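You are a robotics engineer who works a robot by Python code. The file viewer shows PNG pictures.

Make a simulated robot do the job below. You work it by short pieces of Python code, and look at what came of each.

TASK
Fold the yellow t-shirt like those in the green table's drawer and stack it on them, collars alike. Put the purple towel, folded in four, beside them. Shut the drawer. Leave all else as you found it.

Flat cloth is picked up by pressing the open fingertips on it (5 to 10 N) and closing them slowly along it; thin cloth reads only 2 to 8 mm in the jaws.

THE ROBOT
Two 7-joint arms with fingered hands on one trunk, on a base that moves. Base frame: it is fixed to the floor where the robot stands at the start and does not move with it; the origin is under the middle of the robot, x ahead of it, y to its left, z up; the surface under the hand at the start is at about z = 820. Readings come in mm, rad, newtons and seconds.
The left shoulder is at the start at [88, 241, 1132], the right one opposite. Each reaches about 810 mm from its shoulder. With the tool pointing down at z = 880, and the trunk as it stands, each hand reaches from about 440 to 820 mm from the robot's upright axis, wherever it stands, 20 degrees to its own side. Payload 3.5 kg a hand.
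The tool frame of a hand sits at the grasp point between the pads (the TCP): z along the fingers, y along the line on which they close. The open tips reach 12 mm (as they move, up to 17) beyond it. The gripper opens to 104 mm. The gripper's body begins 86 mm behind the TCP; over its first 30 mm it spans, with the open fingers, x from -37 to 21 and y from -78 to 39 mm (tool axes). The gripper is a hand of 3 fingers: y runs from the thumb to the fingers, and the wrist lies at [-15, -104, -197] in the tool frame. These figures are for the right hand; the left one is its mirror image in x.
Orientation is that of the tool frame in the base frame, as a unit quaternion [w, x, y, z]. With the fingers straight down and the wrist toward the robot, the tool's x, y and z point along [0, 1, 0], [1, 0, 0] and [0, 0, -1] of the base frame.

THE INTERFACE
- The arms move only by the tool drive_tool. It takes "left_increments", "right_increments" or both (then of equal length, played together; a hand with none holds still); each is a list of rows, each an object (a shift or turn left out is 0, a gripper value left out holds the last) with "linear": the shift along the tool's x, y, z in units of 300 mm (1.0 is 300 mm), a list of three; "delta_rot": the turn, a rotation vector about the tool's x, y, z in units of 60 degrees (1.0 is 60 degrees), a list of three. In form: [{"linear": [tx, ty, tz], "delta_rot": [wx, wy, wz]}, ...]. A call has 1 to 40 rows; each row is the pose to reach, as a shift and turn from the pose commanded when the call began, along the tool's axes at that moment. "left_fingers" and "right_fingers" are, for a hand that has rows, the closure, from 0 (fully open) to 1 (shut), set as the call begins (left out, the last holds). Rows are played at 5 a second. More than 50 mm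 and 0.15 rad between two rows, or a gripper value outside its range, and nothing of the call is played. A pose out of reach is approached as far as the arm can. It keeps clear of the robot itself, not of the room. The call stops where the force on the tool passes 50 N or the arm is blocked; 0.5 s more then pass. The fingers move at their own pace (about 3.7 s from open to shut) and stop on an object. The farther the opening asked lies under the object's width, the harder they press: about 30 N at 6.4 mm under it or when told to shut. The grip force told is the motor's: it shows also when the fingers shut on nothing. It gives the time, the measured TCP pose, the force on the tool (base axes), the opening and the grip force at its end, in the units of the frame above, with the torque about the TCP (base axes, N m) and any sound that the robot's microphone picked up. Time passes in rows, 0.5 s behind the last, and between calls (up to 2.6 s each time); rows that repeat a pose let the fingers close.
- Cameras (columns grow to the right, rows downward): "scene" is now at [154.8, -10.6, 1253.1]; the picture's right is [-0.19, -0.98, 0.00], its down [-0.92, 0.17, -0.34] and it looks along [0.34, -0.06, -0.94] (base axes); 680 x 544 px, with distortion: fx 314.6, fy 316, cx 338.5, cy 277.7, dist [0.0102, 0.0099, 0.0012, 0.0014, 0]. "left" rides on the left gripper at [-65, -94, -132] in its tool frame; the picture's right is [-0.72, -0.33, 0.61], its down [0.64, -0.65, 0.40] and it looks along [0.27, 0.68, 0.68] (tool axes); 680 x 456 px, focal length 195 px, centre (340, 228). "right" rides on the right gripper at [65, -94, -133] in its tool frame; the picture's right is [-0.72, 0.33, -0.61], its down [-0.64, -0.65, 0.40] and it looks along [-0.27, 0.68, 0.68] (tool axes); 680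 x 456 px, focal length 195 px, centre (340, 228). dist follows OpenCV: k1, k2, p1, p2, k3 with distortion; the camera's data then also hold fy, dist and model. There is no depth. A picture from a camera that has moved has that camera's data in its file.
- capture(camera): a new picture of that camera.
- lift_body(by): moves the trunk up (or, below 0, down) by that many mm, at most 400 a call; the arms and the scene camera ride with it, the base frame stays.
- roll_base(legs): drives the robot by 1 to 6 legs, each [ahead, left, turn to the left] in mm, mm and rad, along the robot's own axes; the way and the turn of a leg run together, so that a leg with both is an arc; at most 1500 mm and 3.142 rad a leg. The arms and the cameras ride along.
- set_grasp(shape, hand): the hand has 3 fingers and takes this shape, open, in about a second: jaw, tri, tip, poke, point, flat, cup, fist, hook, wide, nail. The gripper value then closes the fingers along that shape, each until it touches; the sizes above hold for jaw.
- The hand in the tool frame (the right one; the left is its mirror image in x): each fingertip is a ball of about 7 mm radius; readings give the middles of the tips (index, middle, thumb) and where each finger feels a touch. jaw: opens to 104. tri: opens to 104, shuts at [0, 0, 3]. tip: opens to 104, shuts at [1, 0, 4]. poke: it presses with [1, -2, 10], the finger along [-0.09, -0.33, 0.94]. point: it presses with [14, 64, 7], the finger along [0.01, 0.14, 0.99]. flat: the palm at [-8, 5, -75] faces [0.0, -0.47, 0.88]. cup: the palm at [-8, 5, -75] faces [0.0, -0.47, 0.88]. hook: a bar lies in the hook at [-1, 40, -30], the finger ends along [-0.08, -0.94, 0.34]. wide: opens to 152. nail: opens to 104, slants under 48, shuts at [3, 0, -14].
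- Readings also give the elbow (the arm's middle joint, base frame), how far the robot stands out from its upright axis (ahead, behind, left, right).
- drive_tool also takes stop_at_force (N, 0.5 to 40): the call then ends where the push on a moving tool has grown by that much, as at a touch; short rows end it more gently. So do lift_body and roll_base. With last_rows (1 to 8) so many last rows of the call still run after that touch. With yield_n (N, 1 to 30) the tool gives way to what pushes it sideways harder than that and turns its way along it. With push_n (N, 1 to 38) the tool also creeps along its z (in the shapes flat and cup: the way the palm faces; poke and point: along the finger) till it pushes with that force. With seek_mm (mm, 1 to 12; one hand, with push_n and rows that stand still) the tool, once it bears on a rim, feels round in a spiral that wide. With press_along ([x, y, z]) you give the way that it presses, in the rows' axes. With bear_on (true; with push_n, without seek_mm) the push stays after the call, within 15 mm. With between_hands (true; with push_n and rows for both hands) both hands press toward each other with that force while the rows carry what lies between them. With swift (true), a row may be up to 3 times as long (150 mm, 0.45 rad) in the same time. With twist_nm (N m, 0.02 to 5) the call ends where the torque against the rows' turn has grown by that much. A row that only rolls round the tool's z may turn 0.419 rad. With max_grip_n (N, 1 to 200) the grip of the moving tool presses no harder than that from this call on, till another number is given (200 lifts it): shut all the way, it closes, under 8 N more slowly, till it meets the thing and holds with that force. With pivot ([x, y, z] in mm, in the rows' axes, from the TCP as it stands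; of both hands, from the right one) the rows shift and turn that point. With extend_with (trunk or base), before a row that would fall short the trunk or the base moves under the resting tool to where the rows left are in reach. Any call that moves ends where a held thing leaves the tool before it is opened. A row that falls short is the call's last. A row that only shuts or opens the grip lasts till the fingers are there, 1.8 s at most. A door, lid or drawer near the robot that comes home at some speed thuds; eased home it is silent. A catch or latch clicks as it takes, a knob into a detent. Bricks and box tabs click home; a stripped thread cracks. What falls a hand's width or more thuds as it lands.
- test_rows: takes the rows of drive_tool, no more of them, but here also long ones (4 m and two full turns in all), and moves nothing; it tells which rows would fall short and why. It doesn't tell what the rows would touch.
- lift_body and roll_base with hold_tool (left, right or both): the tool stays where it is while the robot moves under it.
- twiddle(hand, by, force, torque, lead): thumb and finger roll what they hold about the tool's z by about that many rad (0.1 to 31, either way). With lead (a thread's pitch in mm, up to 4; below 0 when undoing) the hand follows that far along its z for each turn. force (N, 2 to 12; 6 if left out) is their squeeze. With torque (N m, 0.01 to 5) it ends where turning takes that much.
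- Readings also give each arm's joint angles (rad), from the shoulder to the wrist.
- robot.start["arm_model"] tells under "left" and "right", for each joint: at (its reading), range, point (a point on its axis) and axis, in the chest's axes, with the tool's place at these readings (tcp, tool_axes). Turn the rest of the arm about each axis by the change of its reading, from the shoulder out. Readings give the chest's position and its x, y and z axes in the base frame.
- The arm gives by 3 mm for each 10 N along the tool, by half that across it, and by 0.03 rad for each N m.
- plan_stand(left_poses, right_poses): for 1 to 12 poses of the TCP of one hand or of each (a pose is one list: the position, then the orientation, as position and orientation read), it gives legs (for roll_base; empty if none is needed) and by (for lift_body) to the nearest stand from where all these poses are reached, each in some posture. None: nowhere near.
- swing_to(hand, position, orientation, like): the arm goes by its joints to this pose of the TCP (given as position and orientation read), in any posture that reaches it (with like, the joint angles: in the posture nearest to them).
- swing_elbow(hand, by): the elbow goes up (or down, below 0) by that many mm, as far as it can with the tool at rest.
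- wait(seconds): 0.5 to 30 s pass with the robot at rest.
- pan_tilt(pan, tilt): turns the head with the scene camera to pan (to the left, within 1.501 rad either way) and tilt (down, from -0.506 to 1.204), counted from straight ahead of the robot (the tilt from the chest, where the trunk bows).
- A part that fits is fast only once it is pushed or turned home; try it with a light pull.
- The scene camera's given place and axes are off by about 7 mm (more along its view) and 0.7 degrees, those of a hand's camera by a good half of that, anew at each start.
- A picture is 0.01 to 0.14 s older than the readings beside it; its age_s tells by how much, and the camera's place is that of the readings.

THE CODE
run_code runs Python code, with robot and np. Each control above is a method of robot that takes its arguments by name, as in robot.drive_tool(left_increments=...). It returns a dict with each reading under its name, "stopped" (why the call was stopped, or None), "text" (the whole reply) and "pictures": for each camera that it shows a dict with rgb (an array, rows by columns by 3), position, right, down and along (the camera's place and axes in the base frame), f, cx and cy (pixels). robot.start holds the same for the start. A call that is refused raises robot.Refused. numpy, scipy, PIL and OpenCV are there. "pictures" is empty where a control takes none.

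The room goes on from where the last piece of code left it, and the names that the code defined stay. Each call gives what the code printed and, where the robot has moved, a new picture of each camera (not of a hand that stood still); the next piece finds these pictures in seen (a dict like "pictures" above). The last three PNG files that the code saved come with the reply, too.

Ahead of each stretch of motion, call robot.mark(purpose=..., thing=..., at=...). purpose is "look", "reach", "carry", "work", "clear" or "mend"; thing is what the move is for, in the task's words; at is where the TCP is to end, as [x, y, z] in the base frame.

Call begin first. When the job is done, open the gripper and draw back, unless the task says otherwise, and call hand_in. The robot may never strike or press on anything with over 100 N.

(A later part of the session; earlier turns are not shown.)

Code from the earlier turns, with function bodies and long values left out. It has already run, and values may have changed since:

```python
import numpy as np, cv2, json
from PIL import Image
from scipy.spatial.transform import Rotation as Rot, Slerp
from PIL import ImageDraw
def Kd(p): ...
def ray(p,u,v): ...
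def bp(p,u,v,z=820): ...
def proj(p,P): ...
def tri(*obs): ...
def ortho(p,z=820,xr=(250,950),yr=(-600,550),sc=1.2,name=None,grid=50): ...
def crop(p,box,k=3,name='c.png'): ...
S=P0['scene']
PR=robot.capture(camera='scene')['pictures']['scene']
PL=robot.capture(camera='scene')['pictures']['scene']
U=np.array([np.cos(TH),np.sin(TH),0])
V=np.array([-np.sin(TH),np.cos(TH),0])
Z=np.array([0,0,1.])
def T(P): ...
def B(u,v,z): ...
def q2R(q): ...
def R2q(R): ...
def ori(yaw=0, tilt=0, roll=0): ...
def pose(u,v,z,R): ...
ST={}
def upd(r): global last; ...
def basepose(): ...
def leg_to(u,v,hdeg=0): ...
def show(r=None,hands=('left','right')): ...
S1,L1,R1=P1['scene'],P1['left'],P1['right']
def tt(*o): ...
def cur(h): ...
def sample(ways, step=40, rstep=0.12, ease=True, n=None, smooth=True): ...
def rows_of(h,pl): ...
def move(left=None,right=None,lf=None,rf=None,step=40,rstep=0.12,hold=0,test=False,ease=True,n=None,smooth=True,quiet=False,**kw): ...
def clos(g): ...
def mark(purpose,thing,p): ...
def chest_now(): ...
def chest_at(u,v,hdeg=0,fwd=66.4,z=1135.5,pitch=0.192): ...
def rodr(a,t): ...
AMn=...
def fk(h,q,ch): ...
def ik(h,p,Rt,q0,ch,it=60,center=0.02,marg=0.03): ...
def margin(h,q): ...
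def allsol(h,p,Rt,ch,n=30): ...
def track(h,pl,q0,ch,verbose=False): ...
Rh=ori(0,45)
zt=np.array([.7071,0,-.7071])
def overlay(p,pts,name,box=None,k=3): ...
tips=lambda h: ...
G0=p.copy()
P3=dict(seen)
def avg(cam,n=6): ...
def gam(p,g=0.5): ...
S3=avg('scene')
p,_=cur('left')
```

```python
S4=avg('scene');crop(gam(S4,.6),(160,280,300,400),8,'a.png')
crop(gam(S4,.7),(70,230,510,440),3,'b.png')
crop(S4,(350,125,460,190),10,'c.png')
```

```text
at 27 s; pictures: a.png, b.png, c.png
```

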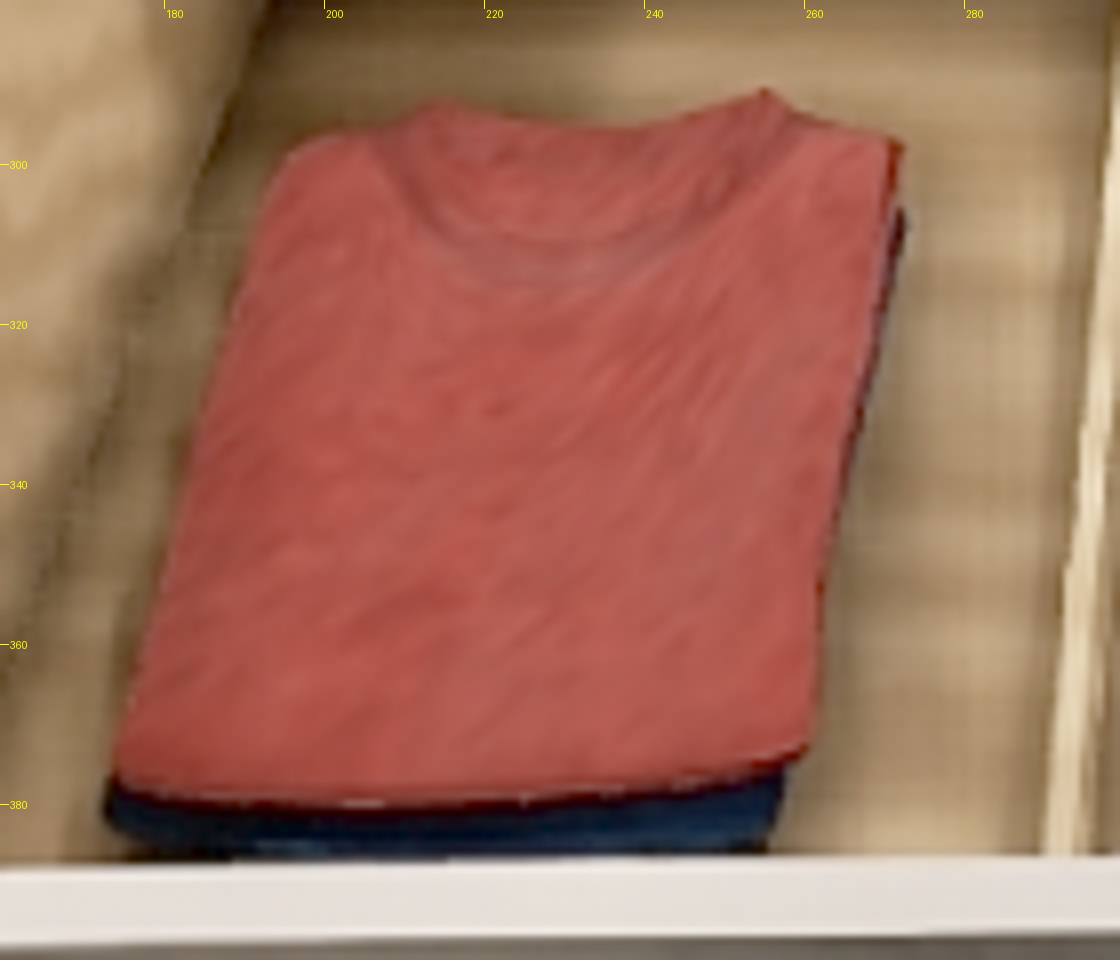

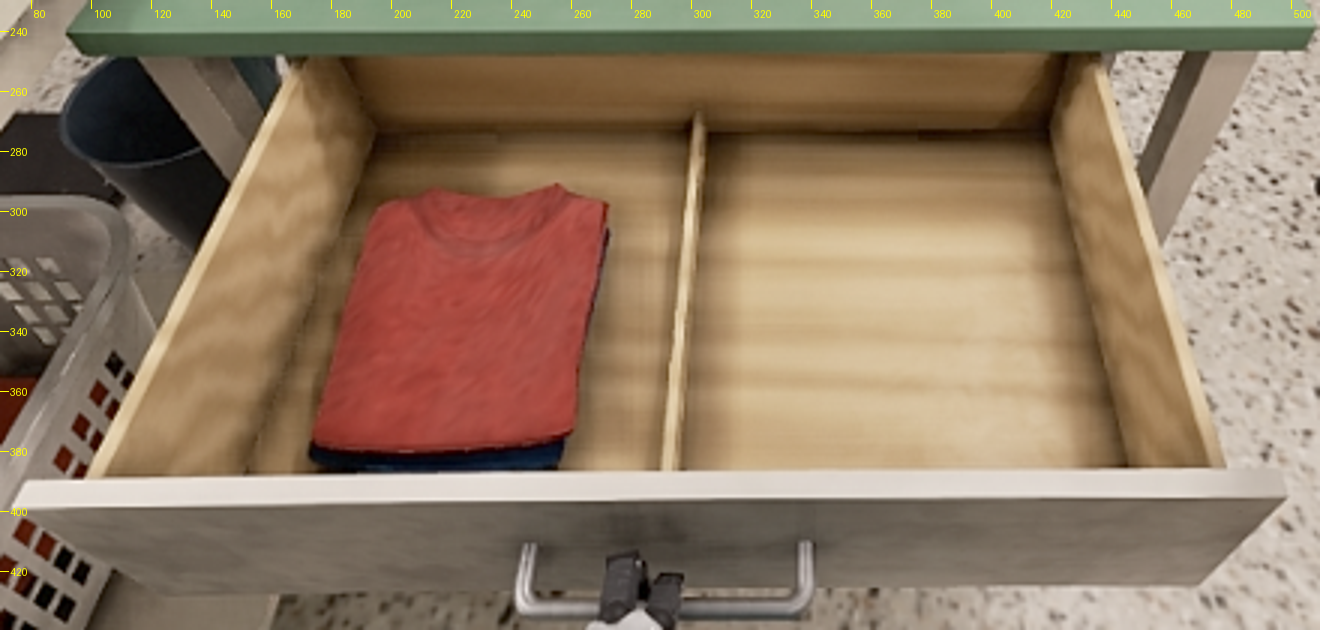

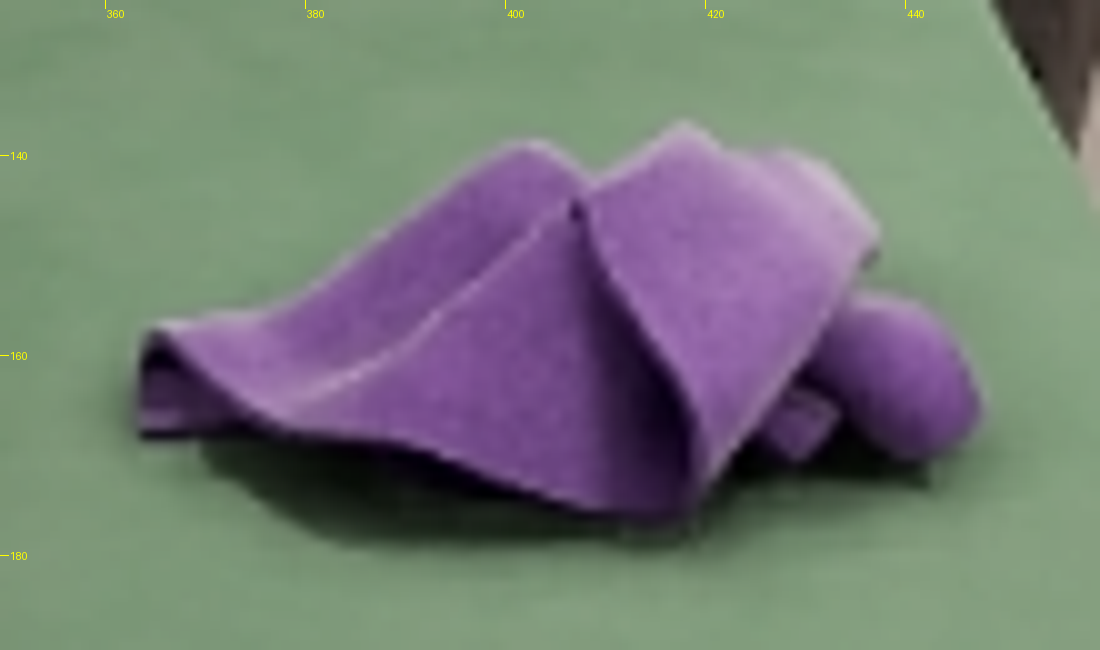

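```python
def shifted(p,d):
    q=dict(p);q['position']=np.array(p['position'])+d;return q
S3s=shifted(S3,-109.6*U)
print('collar tips / corners')
tt((S3s,262,258.5),(S4,255.2,290.5));tt((S3s,224.5,259.5),(S4,214,292));tt((S3s,277.5,264),(S4,272,297.5));tt((S3s,268,325.5),(S4,260.3,373))
for z in (680,690):
    print(z,[T(bp(S4,*uv,z)) for uv in [(195,298),(272,297.5),(260.5,373),(174,377),(210,380),(255.2,290.5),(214,292),(183,332),(265,335)]])
print('floor',[T(bp(S4,*uv,645)) for uv in [(194,273),(420,273),(444,384),(150,386),(302,275),(293,386)]])
print('front top',[T(bp(S4,*uv,795)) for uv in [(79,389.5),(493,385.5),(498,395.5),(478,385),(99,388),(435,250),(167,250)]])
ortho(gam(S4,.7),z=685,xr=(-100,450),yr=(-350,450),sc=1.5,name='a.png')
```

```text
collar tips / corners
[-27.2 121.3 679.8] [0.1, 0.1]
[-34.7 218.3 684.8] [0.1, 0.1]
[-54.3  75.7 686.4] [0.1, 0.1]
[-241.9   74.5  687.1] [0.0, 0.0]
680 [array([-48.6, 261.6, 680. ]), array([-49.3,  77.5, 680. ]), array([-238.7,   76. ,  680. ]), array([-244.5,  245.8,  680. ]), array([-251.7,  173.1,  680. ]), array([-27.3, 121.4, 680. ]), array([-30.8, 220.8, 680. ]), array([-142.1,  260.6,  680. ]), array([-152. ,   79.5,  680. ])]
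690 [array([-56.3, 256. , 690. ]), array([-57. ,  74.9, 690. ]), array([-243.3,   73.4,  690. ]), array([-249. ,  240.4,  690. ]), array([-256.1,  168.9,  690. ]), array([-35.4, 118. , 690. ]), array([-38.8, 215.9, 690. ]), array([-148.3,  255. ,  690. ]), array([-158. ,   76.9,  690. ])]
floor [array([ 63.9, 308.9, 645. ]), array([  57.2, -304.3,  645. ]), array([-249.9, -297.5,  645. ]), array([-247.1,  307.2,  645. ]), array([ 53.3,  15.3, 645. ]), array([-251.4,   13.7,  645. ])]
front top [array([-313.1,  322.8,  795. ]), array([-314.9, -321.3,  795. ]), array([-330.4, -323.6,  795. ]), array([-314. , -298.2,  795. ]), array([-311.5,  293.5,  795. ]), array([ -10., -296.,  795.]), array([ -3.5, 297. , 795. ])]
at 27 s; pictures: a.png
```

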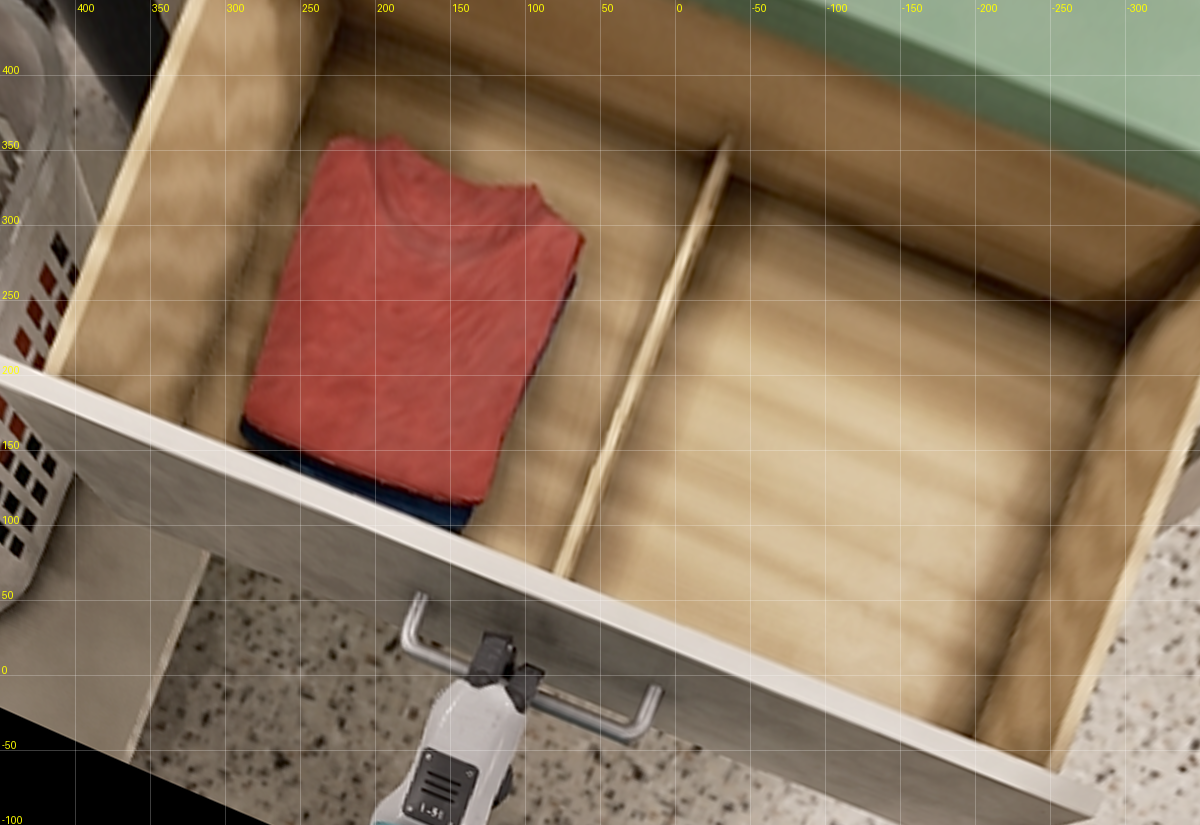

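```python
print('shelf corner');tt((S1,188,322),(S,199,305));
print('green leg foot');tt((S1,222,380),(S,238,322))
for z in (100,150,200,250):
    print(z,'shelf edge',[T(bp(S1,*uv,z)) for uv in [(190,322),(125,544)]],[T(bp(S,*uv,z)) for uv in [(199,305),(173,385)]],[T(bp(L1,*uv,z)) for uv in [(345,340),(392,455)]])
for z in (350,400,450,500):
    print(z,'basket rim',[T(bp(S1,*uv,z)) for uv in [(113,312),(50,420)]],[T(bp(S,*uv,z)) for uv in [(116,262),(38,412)]])
print('white top');tt((S1,127,162),(PL,640,240));
for z in (820,850,880): print(z,[T(bp(S4,*uv,z)) for uv in [(124,161),(0,298)]],[T(bp(PL,*uv,z)) for uv in [(400,258),(570,284)]])
print('wheel',[T(bp(S1,338,524,z))-np.r_[basepose()[:2],0] for z in (150,200,250,300)]);X=tt((S1,385,540),(R1,66,400));print(X-np.r_[basepose()[:2],0])
print('chest corner');X=tt((S,596,308),(PR,246,386));print(B(*X))
```

```text
shelf corner
[-25.3 325.7 540.9] [8.9, 8.9]
green leg foot
[ 29.6 394.6  35.9] [0.8, 0.8]
100 shelf edge [array([269. , 573.7, 100. ]), array([-469.,  528.,  100.])] [array([ 54.9, 536.3, 100. ]), array([-232.3,  527.8,  100. ])] [array([ 38.4, 576.6, 100. ]), array([-377.7,  543.7,  100. ])]
150 shelf edge [array([235.8, 546.1, 150. ]), array([-470.9,  502.3,  150. ])] [array([ 45.8, 511.3, 150. ]), array([-228.9,  503.2,  150. ])] [array([ 21.8, 543.5, 150. ]), array([-371.9,  512.3,  150. ])]
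200 shelf edge [array([202.6, 518.5, 200. ]), array([-472.8,  476.6,  200. ])] [array([ 36.7, 486.3, 200. ]), array([-225.5,  478.5,  200. ])] [array([  5.1, 510.3, 200. ]), array([-366.2,  480.9,  200. ])]
250 shelf edge [array([169.4, 490.9, 250. ]), array([-474.7,  451. ,  250. ])] [array([ 27.7, 461.3, 250. ]), array([-222.1,  453.9,  250. ])] [array([-11.6, 477.1, 250. ]), array([-360.4,  449.5,  250. ])]
350 basket rim [array([149.3, 722. , 350. ]), array([-212.5,  723.5,  350. ])] [array([ 93. , 708.9, 350. ]), array([-338.5,  721.4,  350. ])]
400 basket rim [array([113.6, 679. , 400. ]), array([-228.8,  680.4,  400. ])] [array([ 79.3, 667.4, 400. ]), array([-328.3,  679.3,  400. ])]
450 basket rim [array([ 77.9, 636. , 450. ]), array([-245. ,  637.3,  450. ])] [array([ 65.6, 625.9, 450. ]), array([-318.1,  637.1,  450. ])]
500 basket rim [array([ 42.2, 593. , 500. ]), array([-261.2,  594.3,  500. ])] [array([ 51.9, 584.4, 500. ]), array([-307.8,  594.9,  500. ])]
white top
[ -31.7  279.6 1054.3] [41.1, 41.1]
820 [array([335.8, 524.4, 820. ]), array([-151.8,  530.2,  820. ])] [array([-224.2,  503.7,  820. ]), array([ 94.3, 515.4, 820. ])]
850 [array([280.3, 485.1, 850. ]), array([-175.4,  490.5,  850. ])] [array([-224.7,  472.7,  850. ]), array([ 73. , 483.7, 850. ])]
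880 [array([224.8, 445.8, 880. ]), array([-199.1,  450.8,  880. ])] [array([-225.2,  441.8,  880. ]), array([ 51.8, 452. , 880. ])]
wheel [array([260.8,  -2.9, 150. ]), array([257.6,  -3. , 200. ]), array([254.3,  -3. , 250. ]), array([251.1,  -3.1, 300. ])]
[-490.9 -212.4  205.3] [19.6, 19.6]
[ 210.9 -139.4  205.3]
chest corner
[ -84.9 -166.3 1089.7] [1.4, 1.4]
[ 173.2 -153.1 1089.7]
at 27 s; pictures: none, as the robot has not moved
```

```python
def segd(a,b,c,d):
    t=np.linspace(0,1,8)[:,None];return np.linalg.norm((a+(b-a)*t)[:,None]-(c+(d-c)*t)[None],axis=2).min()
def caps(h,q,ch):
    x,R,pts,_=fk(h,q,ch);sg=1 if h=='right' else -1
    w=(pts[5]+pts[6])/2
    return [(pts[1],pts[3],55),(pts[3],pts[5],45),(pts[5],x+R@[0,-30,-100],45),(x+R@[0,-10,-90],x,30),(x+R@[65*sg,-94,-133],x+R@[20*sg,-80,-160],20)]
def armgap(ql,qr,ch):
    return min(segd(a,b,c,d)-r1-r2 for a,b,r1 in caps('left',ql,ch) for c,d,r2 in caps('right',qr,ch))
QL0=[0.9,0.6,-1.3,1.9,-0.6,-1.4,1.4];QR0=ST['right_joint angles']
def evalseq(seq,ch,ql=None,qr=None,verbose=False):
    ql=np.array(QL0 if ql is None else ql);qr=np.array(QR0 if qr is None else qr);worst=0;mm=9;g=999
    for (pl_,Rl),(pr_,Rr) in seq:
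        ql,e1,r1,el1=ik('left',pl_,Rl,ql,ch,it=45);qr,e2,r2,el2=ik('right',pr_,Rr,qr,ch,it=45)
        worst=max(worst,e1,e2,r1*200,r2*200);mm=min(mm,margin('left',ql),margin('right',qr));gg=armgap(ql,qr,ch);g=min(g,gg)
        if verbose:print('  L',np.round(ql,2).tolist(),round(e1),el1,'R',np.round(qr,2).tolist(),round(e2),el2,'gap',round(gg))
    return round(worst,1),round(mm,2),round(g)
yl,yr=ori(-90),ori(90)
seqR=[(((85,60,880),ori(-45)),((350,-150,880),ori(45))),(((85,12,834),yl),((392,-76,834),yr)),(((85,57,880),yl),((392,57,940),yr)),(((85,110,845),yl),((392,200,845),yr))]
seqL=[(((300,300,900),ori(-60)),((100,150,900),ori(60))),(((392,372,834),ori(-75)),((85,282,834),yr)),(((392,237,940),ori(-75)),((85,237,880),yr)),(((392,95,845),ori(-75)),((85,185,845),yr))]
for u in (-300,-270):
  for v in (0,80,150):
    for hd in (-15,0,15):
        ch=chest_at(u,v,hd);print(u,v,hd,evalseq(seqR,ch),evalseq(seqL,ch))
```

```text
-300 0 -15 (436.5, 0.03, 60) (109.5, 0.03, 130)
-300 0 0 (np.float64(173.4), 0.03, 172) (np.float64(95.3), 0.03, 21)
-300 0 15 (72.6, 0.03, 170) (np.float64(219.0), 0.05, 42)
-300 80 -15 (270.2, 0.03, 98) (96.1, 0.03, 112)
-300 80 0 (np.float64(282.0), 0.03, 32) (np.float64(53.1), 0.03, 77)
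-300 80 15 (np.float64(312.3), 0.03, 26) (np.float64(307.1), 0.03, 41)
-300 150 -15 (np.float64(536.6), 0.03, 180) (95.6, 0.03, 162)
-300 150 0 (np.float64(341.3), 0.03, 54) (np.float64(202.3), 0.03, 107)
-300 150 15 (np.float64(286.9), 0.03, 23) (np.float64(235.6), 0.03, 59)
-270 0 -15 (np.float64(377.7), 0.03, 62) (np.float64(98.0), 0.03, 116)
-270 0 0 (np.float64(292.3), 0.03, -10) (np.float64(117.7), 0.03, 31)
-270 0 15 (54.2, 0.03, 153) (np.float64(286.5), 0.03, -26)
-270 80 -15 (268.0, 0.03, 128) (58.0, 0.03, 119)
-270 80 0 (np.float64(275.1), 0.03, 32) (np.float64(11.4), 0.03, 71)
-270 80 15 (np.float64(291.0), 0.03, 62) (np.float64(204.0), 0.03, 53)
-270 150 -15 (317.1, 0.03, 22) (73.8, 0.03, 163)
-270 150 0 (np.float64(340.5), 0.03, -18) (np.float64(63.0), 0.03, 68)
-270 150 15 (np.float64(282.1), 0.03, 73) (np.float64(283.4), 0.03, 103)
at 27 s; pictures: none, as the robot has not moved
```

```python
from scipy.optimize import least_squares
def ik2(h,p,Rt,q0,ch,w=0.004,marg=0.05):
    m=AMn[h];P=B(*p);Rm=Rt.as_matrix();lo=m['rng'][:,0]+marg;hi=m['rng'][:,1]-marg;mid=(lo+hi)/2;half=(hi-lo)/2
    q0=np.clip(np.array(q0,float),lo+1e-4,hi-1e-4)
    def f(q):
        x,R,pts,axs=fk(h,q,ch);f.J=np.vstack([np.cross(axs,x-pts).T/300,axs.T,w*np.eye(7),np.diag(w*3*5*((q-mid)/half)**4/half)])
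        return np.r_[(x-P)/300,Rot.from_matrix(R@Rm.T).as_rotvec(),w*(q-q0),w*3*((q-mid)/half)**5]
    def jac(q): f(q);return f.J
    q=least_squares(f,q0,jac,bounds=(lo,hi),max_nfev=60,xtol=1e-4,ftol=1e-5).x
    x,R,pts,axs=fk(h,q,ch)
    return q,float(np.linalg.norm(P-x)),float(Rot.from_matrix(Rm@R.T).magnitude()),T(pts[3])
def dense(w,k=3):
    out=[w[0]]
    for (a,Ra),(b,Rb) in zip(w[:-1],w[1:]):
        sl=Slerp([0,1],Rot.concatenate([Ra,Rb]))
        for t in np.arange(1,k+1)/k: out.append((np.array(a)*(1-t)+np.array(b)*t,sl(t)))
    return out
def evalseq(seq,ch,ql=None,qr=None,verbose=False,k=2):
    ql=np.array(QL0 if ql is None else ql);qr=np.array(QR0 if qr is None else qr);wl=wr=0;ml=mr=9;g=999
    for (pl_,Rl),(pr_,Rr) in zip(dense([a for a,b in seq],k),dense([b for a,b in seq],k)):
        ql,e1,r1,el1=ik2('left',pl_,Rl,ql,ch);qr,e2,r2,el2=ik2('right',pr_,Rr,qr,ch)
        wl=max(wl,e1,r1*200);wr=max(wr,e2,r2*200);ml=min(ml,margin('left',ql));mr=min(mr,margin('right',qr));gg=armgap(ql,qr,ch);g=min(g,gg)
        if verbose:print('  L',np.round(ql,2).tolist(),round(e1),el1,'R',np.round(qr,2).tolist(),round(e2),el2,'gap',round(gg))
    return 'L %.0f %.2f R %.0f %.2f gap %.0f'%(wl,ml,wr,mr,g)
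ch=chest_at(-300,50,0)
print(evalseq(seqR,ch,verbose=True));print(evalseq(seqL,ch,verbose=True))
```

```text
L [1.37, 0.54, -1.41, 2.33, 0.77, -1.38, 0.96] 0 [  41.1  420.  1031.9] R [1.99, 0.68, -2.13, 1.52, -1.57, 0.5, -2.95] 26 [  33.4 -360.4 1173.6] gap 194
  L [1.37, 0.52, -1.45, 2.17, 0.96, -1.11, 0.48] 0 [  41.7  416.5 1028.9] R [2.11, 0.45, -2.52, 1.56, -1.63, 0.09, -2.95] 58 [  56.2 -306.1 1205.4] gap 149
  L [1.33, 0.43, -1.44, 1.95, 1.25, -1.02, -0.11] 0 [  47.4  390.9 1015.9] R [1.63, 0.13, -2.52, 0.27, -2.81, -1.21, -1.88] 26 [  81.2 -214.3 1067.6] gap 189
  L [1.36, 0.51, -1.39, 2.02, 1.32, -1.06, -0.12] 0 [  43.5  411.8 1027.8] R [1.81, 0.09, -2.52, 0.51, -2.81, -1.06, -1.77] 27 [  88.7 -201.  1123.3] gap 207
  L [1.4, 0.58, -1.36, 2.08, 1.39, -1.08, -0.14] 0 [  38.4  432.2 1042.2] R [1.95, 0.0, -2.52, 0.61, -2.81, -1.0, -1.64] 36 [  86.8 -174.  1164.5] gap 183
  L [1.35, 0.67, -1.36, 2.1, 1.4, -1.05, -0.21] 0 [  21.3  455.5 1035.7] R [1.89, -0.11, -2.52, 0.62, -2.81, -0.84, -1.63] 50 [  84.4 -139.9 1144.9] gap 144
  L [1.3, 0.75, -1.35, 2.12, 1.41, -1.03, -0.3] 0 [   2.5  476.5 1030.1] R [1.79, -0.23, -2.52, 0.57, -2.81, -0.71, -1.62] 71 [  76.3 -105.2 1116.3] gap 109
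L 0 0.18 R 71 0.05 gap 109
  L [1.18, 0.69, -0.67, 1.36, 1.4, -1.41, -0.65] 0 [   2.3  468.9 1016.8] R [1.56, 0.21, -1.5, 1.97, -2.17, 1.19, -2.38] 0 [  81.2 -226.1 1073.2] gap 185
  L [1.38, 0.56, -0.83, 0.78, 1.55, -1.39, -1.13] 0 [  40.5  433.  1049.6] R [1.79, -0.01, -1.81, 1.7, -1.93, 0.75, -2.56] 0 [  87.5 -160.3 1132. ] gap 157
  L [1.53, 0.37, -0.86, 0.2, 1.56, -1.39, -1.61] 31 [  71.2  380.2 1082.3] R [1.83, -0.27, -1.99, 1.4, -1.58, 0.5, -2.95] 8 [  70.   -85.3 1139.4] gap 96
  L [1.62, 0.27, -0.9, 0.21, 1.57, -1.43, -1.46] 16 [  82.   350.6 1107.1] R [1.87, -0.18, -1.94, 1.51, -1.58, 0.54, -2.95] 7 [  77.3 -109.9 1153. ] gap 90
  L [1.71, 0.17, -0.95, 0.21, 1.58, -1.45, -1.31] 8 [  87.7  318.5 1133.1] R [1.9, -0.09, -1.89, 1.61, -1.57, 0.59, -2.95] 6 [  82.1 -135.4 1164.8] gap 84
  L [1.64, 0.05, -1.01, 0.21, 1.61, -1.31, -1.26] 8 [  88.   282.4 1108.7] R [1.93, -0.04, -1.98, 1.67, -1.57, 0.51, -2.95] 4 [  84.1 -151.9 1169.7] gap 71
  L [1.56, -0.06, -1.1, 0.21, 1.66, -1.15, -1.21] 16 [  82.1  246.  1085.3] R [1.96, 0.0, -2.07, 1.73, -1.58, 0.41, -2.95] 2 [  84.7 -165.7 1175.8] gap 58
L 31 0.17 R 8 0.05 gap 58
at 27 s; pictures: none, as the robot has not moved
```

```python
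QRf=[1.0,0.7,-1.0,2.0,0.77,-1.4,0.95]
for u in (-300,-270):
  for v,hd in ((-50,15),(0,0),(0,15),(50,0),(50,15),(100,0),(100,15),(150,0),(150,-15),(100,-15),(180,-10)):
        ch=chest_at(u,v,hd);print(u,v,hd,'|',evalseq(seqR,ch,qr=QRf,k=1),'|',evalseq(seqL,ch,qr=QRf,k=1))
```

```text
-300 -50 15 | L 0 0.30 R 60 0.17 gap 123 | L 89 0.16 R 0 0.19 gap 26
-300 0 0 | L 0 0.10 R 89 0.05 gap 99 | L 41 0.17 R 9 0.05 gap 38
-300 0 15 | L 0 0.35 R 42 0.17 gap 136 | L 78 0.14 R 0 0.38 gap 43
-300 50 0 | L 0 0.18 R 72 0.06 gap 104 | L 31 0.17 R 0 0.19 gap 58
-300 50 15 | L 0 0.44 R 27 0.17 gap 127 | L 69 0.07 R 0 0.27 gap 57
-300 100 0 | L 0 0.30 R 58 0.13 gap 110 | L 22 0.17 R 0 0.36 gap 78
-300 100 15 | L 0 0.33 R 14 0.17 gap 107 | L 69 0.05 R 0 0.14 gap 72
-300 150 0 | L 0 0.44 R 47 0.17 gap 95 | L 32 0.17 R 0 0.30 gap 92
-300 150 -15 | L 0 0.19 R 95 0.05 gap 77 | L 0 0.63 R 0 0.19 gap 118
-300 100 -15 | L 0 0.05 R 110 0.05 gap 77 | L 0 0.57 R 6 0.05 gap 109
-300 180 -10 | L 0 0.37 R 72 0.07 gap 83 | L 9 0.18 R 0 0.39 gap 102
-270 -50 15 | L 0 0.18 R 43 0.17 gap 139 | L 71 0.17 R 0 0.19 gap 30
-270 0 0 | L 11 0.05 R 72 0.05 gap 115 | L 23 0.17 R 6 0.05 gap 62
-270 0 15 | L 0 0.24 R 25 0.17 gap 147 | L 59 0.14 R 0 0.35 gap 46
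-270 50 0 | L 0 0.09 R 54 0.05 gap 123 | L 12 0.18 R 0 0.20 gap 75
-270 50 15 | L 0 0.33 R 9 0.18 gap 130 | L 50 0.07 R 0 0.19 gap 61
-270 100 0 | L 0 0.21 R 40 0.12 gap 116 | L 4 0.20 R 0 0.31 gap 79
-270 100 15 | L 0 0.36 R 0 0.45 gap 131 | L 49 0.05 R 0 0.05 gap 85
-270 150 0 | L 0 0.36 R 28 0.17 gap 98 | L 13 0.18 R 0 0.19 gap 98
-270 150 -15 | L 0 0.12 R 75 0.05 gap 97 | L 0 0.63 R 0 0.22 gap 144
-270 100 -15 | L 15 0.05 R 91 0.05 gap 93 | L 0 0.61 R 0 0.05 gap 125
-270 180 -10 | L 0 0.30 R 52 0.06 gap 87 | L 0 0.49 R 0 0.31 gap 135
at 27 s; pictures: none, as the robot has not moved
```

```python
def ori2(yaw=0,lean=0,side=0):
    # lean: fingertips point away from the robot (+u); side: fingertips point to the left (+v)
    return Rot.from_rotvec(U*np.radians(side))*Rot.from_rotvec(-V*np.radians(lean))*ori(yaw)
print([round(float(ori2(90,12,20).as_matrix()[:,2]@a),2) for a in (U,V,Z)])
fr=ori2(90,12);fl=ori2(-90,12)
seqR=[(((85,60,880),ori(-45)),((350,-150,880),ori(45))),(((85,12,834),yl),((392,-76,834),fr)),(((85,57,880),yl),((392,57,940),fr)),(((85,125,845),yl),((392,215,845),fr))]
seqL=[(((300,300,900),ori(-60)),((100,150,900),ori(60))),(((392,372,834),fl),((85,282,834),yr)),(((392,237,940),fl),((85,237,880),yr)),(((392,80,845),fl),((85,170,845),yr))]
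for u in (-280,-260):
  for v,hd in ((80,0),(80,6),(120,0),(120,6),(150,0),(150,6)):
        ch=chest_at(u,v,hd);print(u,v,hd,'|',evalseq(seqR,ch,qr=QRf,k=1),'|',evalseq(seqL,ch,qr=QRf,k=1))
```

```text
[0.21, 0.33, -0.92]
-280 80 0 | L 0 0.19 R 32 0.05 gap 112 | L 5 0.19 R 0 0.30 gap 79
-280 80 6 | L 0 0.29 R 13 0.15 gap 116 | L 19 0.15 R 0 0.29 gap 76
-280 120 0 | L 0 0.29 R 20 0.11 gap 104 | L 7 0.19 R 0 0.29 gap 90
-280 120 6 | L 0 0.39 R 2 0.23 gap 109 | L 26 0.09 R 0 0.19 gap 86
-280 150 0 | L 0 0.38 R 13 0.16 gap 96 | L 14 0.15 R 0 0.23 gap 97
-280 150 6 | L 0 0.38 R 0 0.40 gap 116 | L 32 0.05 R 0 0.13 gap 95
-260 80 0 | L 0 0.13 R 19 0.05 gap 119 | L 0 0.47 R 0 0.30 gap 109
-260 80 6 | L 0 0.22 R 1 0.18 gap 126 | L 7 0.16 R 0 0.23 gap 78
-260 120 0 | L 0 0.24 R 8 0.11 gap 109 | L 0 0.33 R 0 0.23 gap 113
-260 120 6 | L 0 0.33 R 0 0.40 gap 137 | L 13 0.09 R 0 0.13 gap 91
-260 150 0 | L 0 0.33 R 1 0.20 gap 107 | L 2 0.17 R 0 0.16 gap 106
-260 150 6 | L 0 0.39 R 0 0.51 gap 136 | L 20 0.05 R 0 0.06 gap 100
at 27 s; pictures: none, as the robot has not moved
```

```python
p,_=cur('left')
mark("work","drawer",G0)
move(left=[([G0[0]-14,p[1],p[2]],Rh)],step=26,yield_n=8)
move(left=[([G0[0]-1,p[1],p[2]],Rh)],n=3,stop_at_force=8)
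print(last['text'][-200:])
```

```text
t 30.6 stopped None base [-701.7  -73.    -0.6] chest [-298.2, 129.5, 1135.1] trunk [-229.0, 525.0]
  left T [-42.8   5.4 711.2] F [-5.4  4.9 -2.8] gap 0.0 grip 29.9 elbow [-450.7  198.2  873. ] q [0.68, 0.2, -1.02, 1.16, -1.1, -0.78, 1.8]
  extra {'left_touch': [[-7.2, 4.9, -12.5], None, [0.0, -5.0, -7.1]], "left joints allow a turn about the tool's z of": [5.76, -2.094]}
t 31.9 stopped None base [-701.8  -73.    -0.6] chest [-298.2, 129.5, 1135.1] trunk [-229.0, 525.0]
  left T [-25.5   5.6 711.3] F [-4.4  3.1 -4.5] gap 0.0 grip 29.6 elbow [-439.1  187.7  879. ] q [0.72, 0.17, -1.01, 1.06, -1.12, -0.75, 1.84]
  extra {'left_touch': [[-7.9, 4.6, -12.5], None, [0.3, -5.8, -7.5]], "left joints allow a turn about the tool's z of": [3.142, -1.571]}
ds out: [680.0, 240.0, 340.0, 590.0]
chest position: [-298.2, 129.5, 1135.1]
chest axes: [[0.9092, -0.3696, -0.1918], [0.3766, 0.9264, -0.0002], [0.1778, -0.072, 0.9814]]
head pan, tilt: [0.002, 0.85]
at 32 s; pictures: scene, left
```

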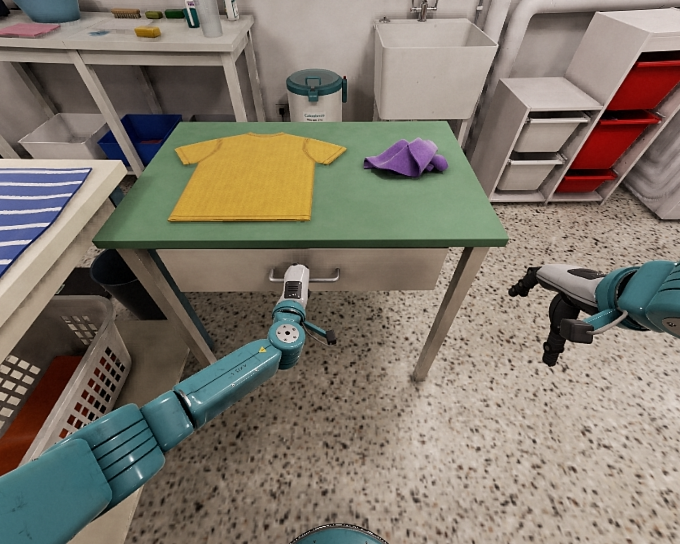

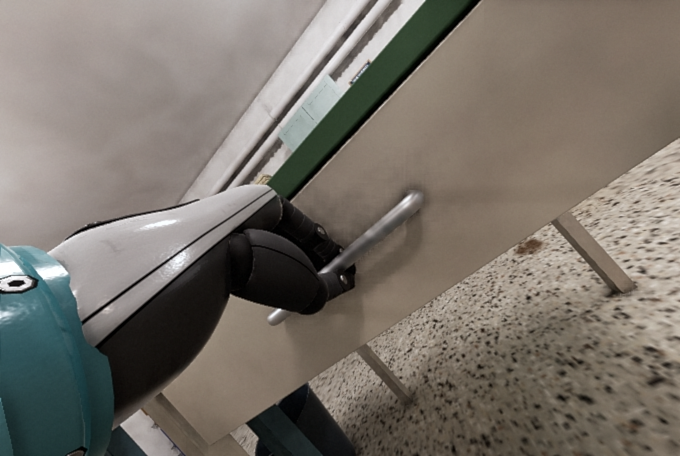

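```python
def via_stand(p,R,stand):
    # pose (table frame) wanted when the robot is at `stand` -> the same pose relative to the robot as it stands now
    u,v,hd=basepose();d=np.radians(hd-stand[2]);c,s_=np.cos(d),np.sin(d)
    x,y=p[0]-stand[0],p[1]-stand[1]
    return np.array([u+c*x-s_*y,v+s_*x+c*y,p[2]]),Rot.from_rotvec(Z*d)*R
st1=(-275,120,14)
pl_,Rl_=via_stand((85,20,930),yl,st1);pr_,Rr_=via_stand((385,-80,950),fr,st1);print(pl_,pr_)
ch=chest_at(*st1);print(evalseq(seqR,ch,qr=QRf,k=1,verbose=True))
ch=chest_now()
qr1,e,er,el=ik2('right',pr_,Rr_,[1.3,0.4,-1.2,1.0,1.2,-1.2,-0.6],ch);print(np.round(qr1,2).tolist(),e,el)
q0=np.array(ST['right_joint angles'])
for t in np.linspace(0,1,9):
    x,R,pts,_=fk('right',q0+(qr1-q0)*t,ch);print('  ',T(x),T(pts[5]))
p,_=cur('left')
wl=[(p-45*zt,Rh),((-190,-40,830),ori(-35,22)),(pl_,Rl_)]
move(left=wl,test=True)
```

```text
[-378.7 -260.6  930. ] [-113.6 -433.   950. ]
  L [1.39, 0.02, -1.49, 2.01, 0.76, -1.39, 0.91] 0 [  30.3  419.4 1025.2] R [0.87, 1.2, -0.58, 1.59, 1.49, -1.09, -0.35] 0 [  27.3 -335.7 1049. ] gap 160
  L [1.34, -0.09, -1.5, 1.6, 1.26, -1.05, -0.19] 0 [  28.   386.2 1011.2] R [1.1, 0.84, -0.73, 1.16, 1.62, -1.28, -1.34] 0 [  95.9 -253.9 1016.9] gap 177
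  L [1.46, 0.05, -1.46, 1.77, 1.38, -1.08, -0.15] 0 [  34.5  431.5 1043.9] R [1.42, 0.67, -0.94, 1.27, 1.56, -1.31, -0.94] 0 [ 142.  -199.5 1064.2] gap 173
  L [1.38, 0.27, -1.47, 1.88, 1.38, -1.05, -0.28] 0 [   6.8  492.6 1022.1] R [1.4, 0.25, -1.09, 0.91, 1.41, -1.05, -0.92] 0 [ 153.7  -72.2 1036.9] gap 147
L 0 0.31 R 0 0.65 gap 147
[1.4, 1.0, -0.94, 1.33, 1.78, -1.36, -1.15] 0.006423822547816492 [-436.  -559.4 1082. ]
   [-261.7 -369.3  885.5] [-366.4 -383.2 1082.7]
   [-268.3 -264.3  916.1] [-333.3 -398.  1083.3]
   [-242.9 -208.7 1019.3] [-302.  -413.9 1085.8]
   [-169.3 -237.1 1133.2] [-272.6 -430.9 1090.3]
   [ -73.3 -336.9 1185.7] [-245.5 -448.7 1096.9]
   [  -1.5 -450.3 1146.2] [-220.9 -467.3 1105.6]
   [  12.  -512.4 1047.3] [-199.1 -486.7 1116.7]
   [ -33.6 -496.6  961.6] [-180.5 -506.7 1130.1]
   [-113.6 -433.   950. ] [-165.4 -527.4 1146.1]
TEST 19 rows: every row is in reach
left fingertips at the last pose, as now bent (base frame): [[-139.0, -133.0, 931.0], [-122.0, -141.0, 934.0], [-130.0, -131.0, 932.0]]
at 32 s; pictures: scene
```

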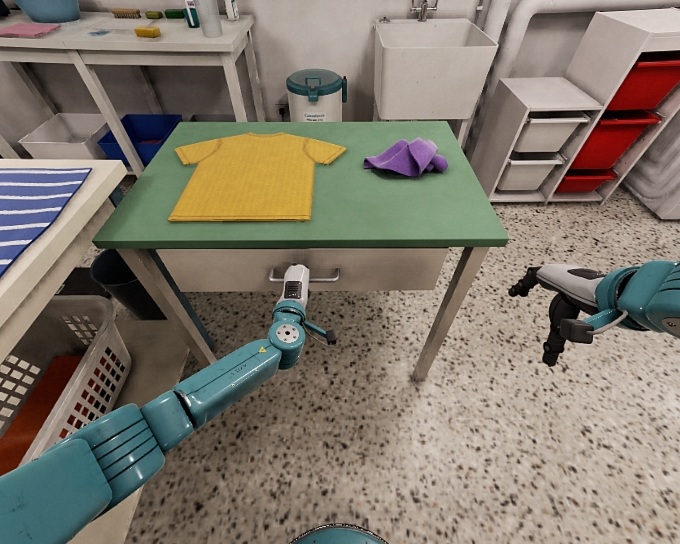

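```python
mark("reach","yellow t-shirt, right sleeve",(392,-76,834))
try:
    upd(robot.swing_to(hand='right',position=B(*pr_).tolist(),orientation=R2q(Rr_),like=qr1.tolist()));show(hands=('right',))
except robot.Refused as e: print('refused',e)
```

```text
t 37.4 stopped None base [-701.8  -73.    -0.6] chest [-298.1, 129.4, 1134.8] trunk [-229.0, 525.0]
  right T [-113.4 -433.   950. ] F [0.  0.8 0.4] gap 103.8 grip 0.0 elbow [-436.8 -559.2 1079. ] q [1.38, 0.99, -0.91, 1.33, 1.77, -1.37, -1.15]
  extra {'left_touch': [[-7.5, 4.1, -11.6], None, [-0.2, -4.4, -7.4]]}
at 37 s; pictures: scene, right
```

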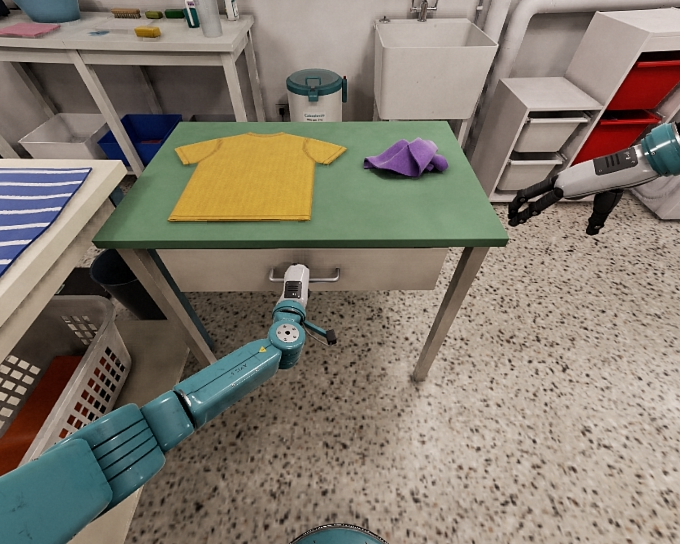

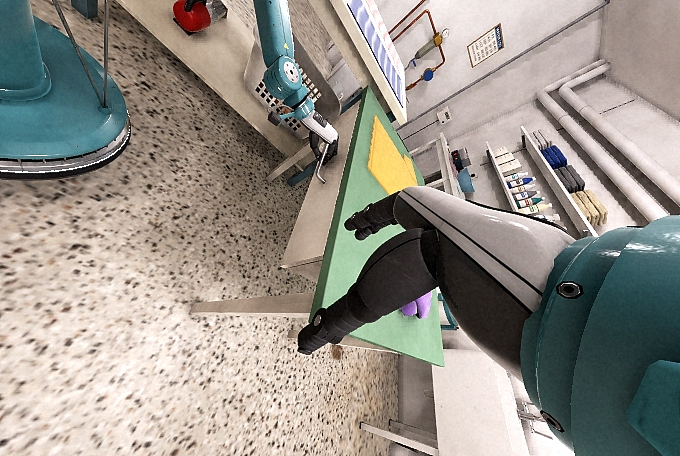

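```python
p,_=cur('left')
mark("clear","drawer handle",p-45*zt)
move(left=[(p,Rh)],lf=clos(24),n=1,quiet=True)
p,_=cur('left')
mark("reach","yellow t-shirt, right hem corner",(85,12,834))
wl=[(p-45*zt,Rh),((-190,-40,830),ori(-35,22)),(pl_,Rl_)]
move(left=wl,right=[(None,None)]*3,lf=clos(30),rf=clos(40))
upd(robot.pan_tilt(pan=-0.3,tilt=0.95))
upd(robot.roll_base(legs=[leg_to(*st1)]));show()
```

```text
t 43.4 stopped None base [-701.8  -73.    -0.6] chest [-299.3, 129.8, 1135.8] trunk [-229.0, 525.0]
  left T [-379.4 -260.9  930.7] F [0.  0.4 0.3] gap 29.8 grip 0.0 elbow [-310.9  110.3 1084. ] q [1.59, -0.07, -1.43, 1.71, 1.46, -1.1, -0.06]
  right T [-114.2 -433.2  950.5] F [-0.   0.3  0.4] gap 40.6 grip 0.0 elbow [-436.8 -559.1 1080. ] q [1.38, 0.99, -0.91, 1.33, 1.77, -1.37, -1.15]
  extra {"left joints allow a turn about the tool's z of": [1.047, -1.571], "right joints allow a turn about the tool's z of": [3.84, -1.92]}
t 47.5 stopped None base [-267.6  116.3   14.1] chest [172.8, 168.9, 1135.8] trunk [-230.0, 524.0]
  left T [ 84.8  18.  930.7] F [0. 0. 0.] gap 29.8 grip 0.2 elbow [  56.4  395.3 1084. ] q [1.59, -0.07, -1.43, 1.71, 1.46, -1.1, -0.06]
  right T [384.9 -81.2 950.2] F [-0.3  0.4  0.1] gap 40.6 grip 0.0 elbow [ 105.5 -284.9 1080. ] q [1.38, 0.99, -0.91, 1.33, 1.77, -1.37, -1.15]
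at 47 s; pictures: scene, right, left
```

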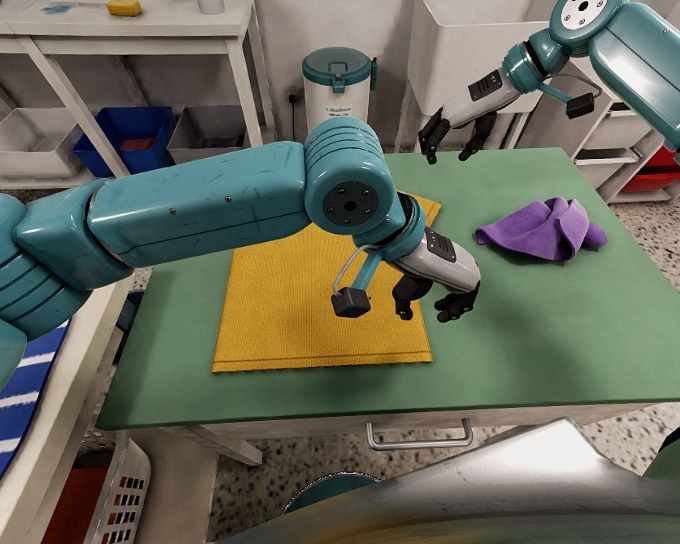

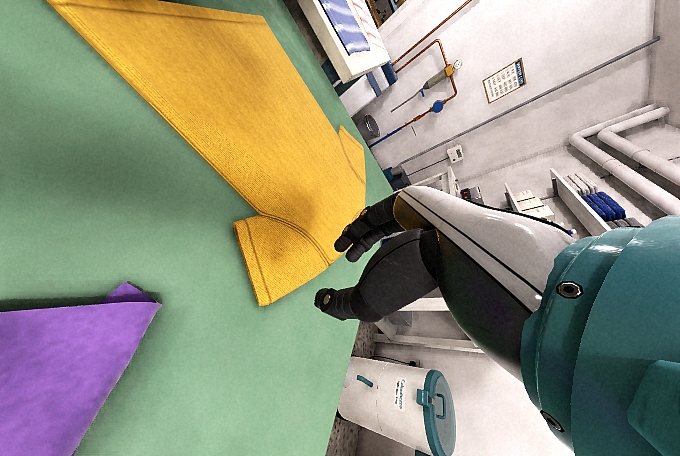

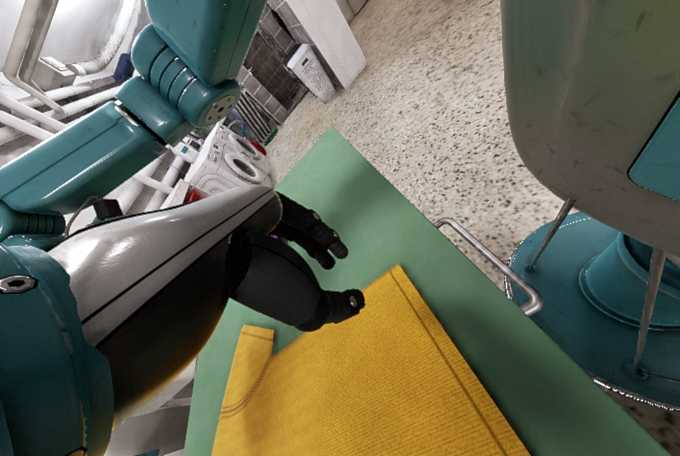

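```python
def top(p,z=822,ur=(-50,620),vr=(-470,470),sc=1.4,name=None,grid=50,pts=()):
    Hh=int((ur[1]-ur[0])*sc);W=int((vr[1]-vr[0])*sc)
    UU,VV=np.meshgrid(ur[1]-np.arange(Hh)/sc,vr[1]-np.arange(W)/sc,indexing='ij')
    Pw=B(0,0,z)+UU.ravel()[:,None]*U+VV.ravel()[:,None]*V
    uv=proj(p,Pw).astype(np.float32)
    im=cv2.remap(p['rgb'],uv[:,0].reshape(Hh,W),uv[:,1].reshape(Hh,W),cv2.INTER_CUBIC)
    I=Image.fromarray(im);D=ImageDraw.Draw(I,'RGBA')
    for x in range(int(np.ceil(ur[0]/grid)*grid),int(ur[1]),grid):
        r=(ur[1]-x)*sc;D.line([(0,r),(W,r)],fill=(255,255,255,55));D.text((2,r-11),str(x),fill=(255,255,255))
    for y in range(int(np.ceil(vr[0]/grid)*grid),int(vr[1]),grid):
        c=(vr[1]-y)*sc;D.line([(c,0),(c,Hh)],fill=(255,255,255,55));D.text((c+2,2),str(y),fill=(255,255,255))
    for q in pts:
        x,y=(vr[1]-q[1])*sc,(ur[1]-q[0])*sc;D.ellipse([x-3,y-3,x+3,y+3],outline=(255,0,0),width=2)
    if name:I.save(name)
    return I
P5={c:avg(c,4) for c in ('scene','left','right')};ST5=dict(ST)
for c,n in zip(P5,'abc'): top(P5[c],name=n+'.png')
```

```text
at 47 s; pictures: a.png, b.png, c.png
```

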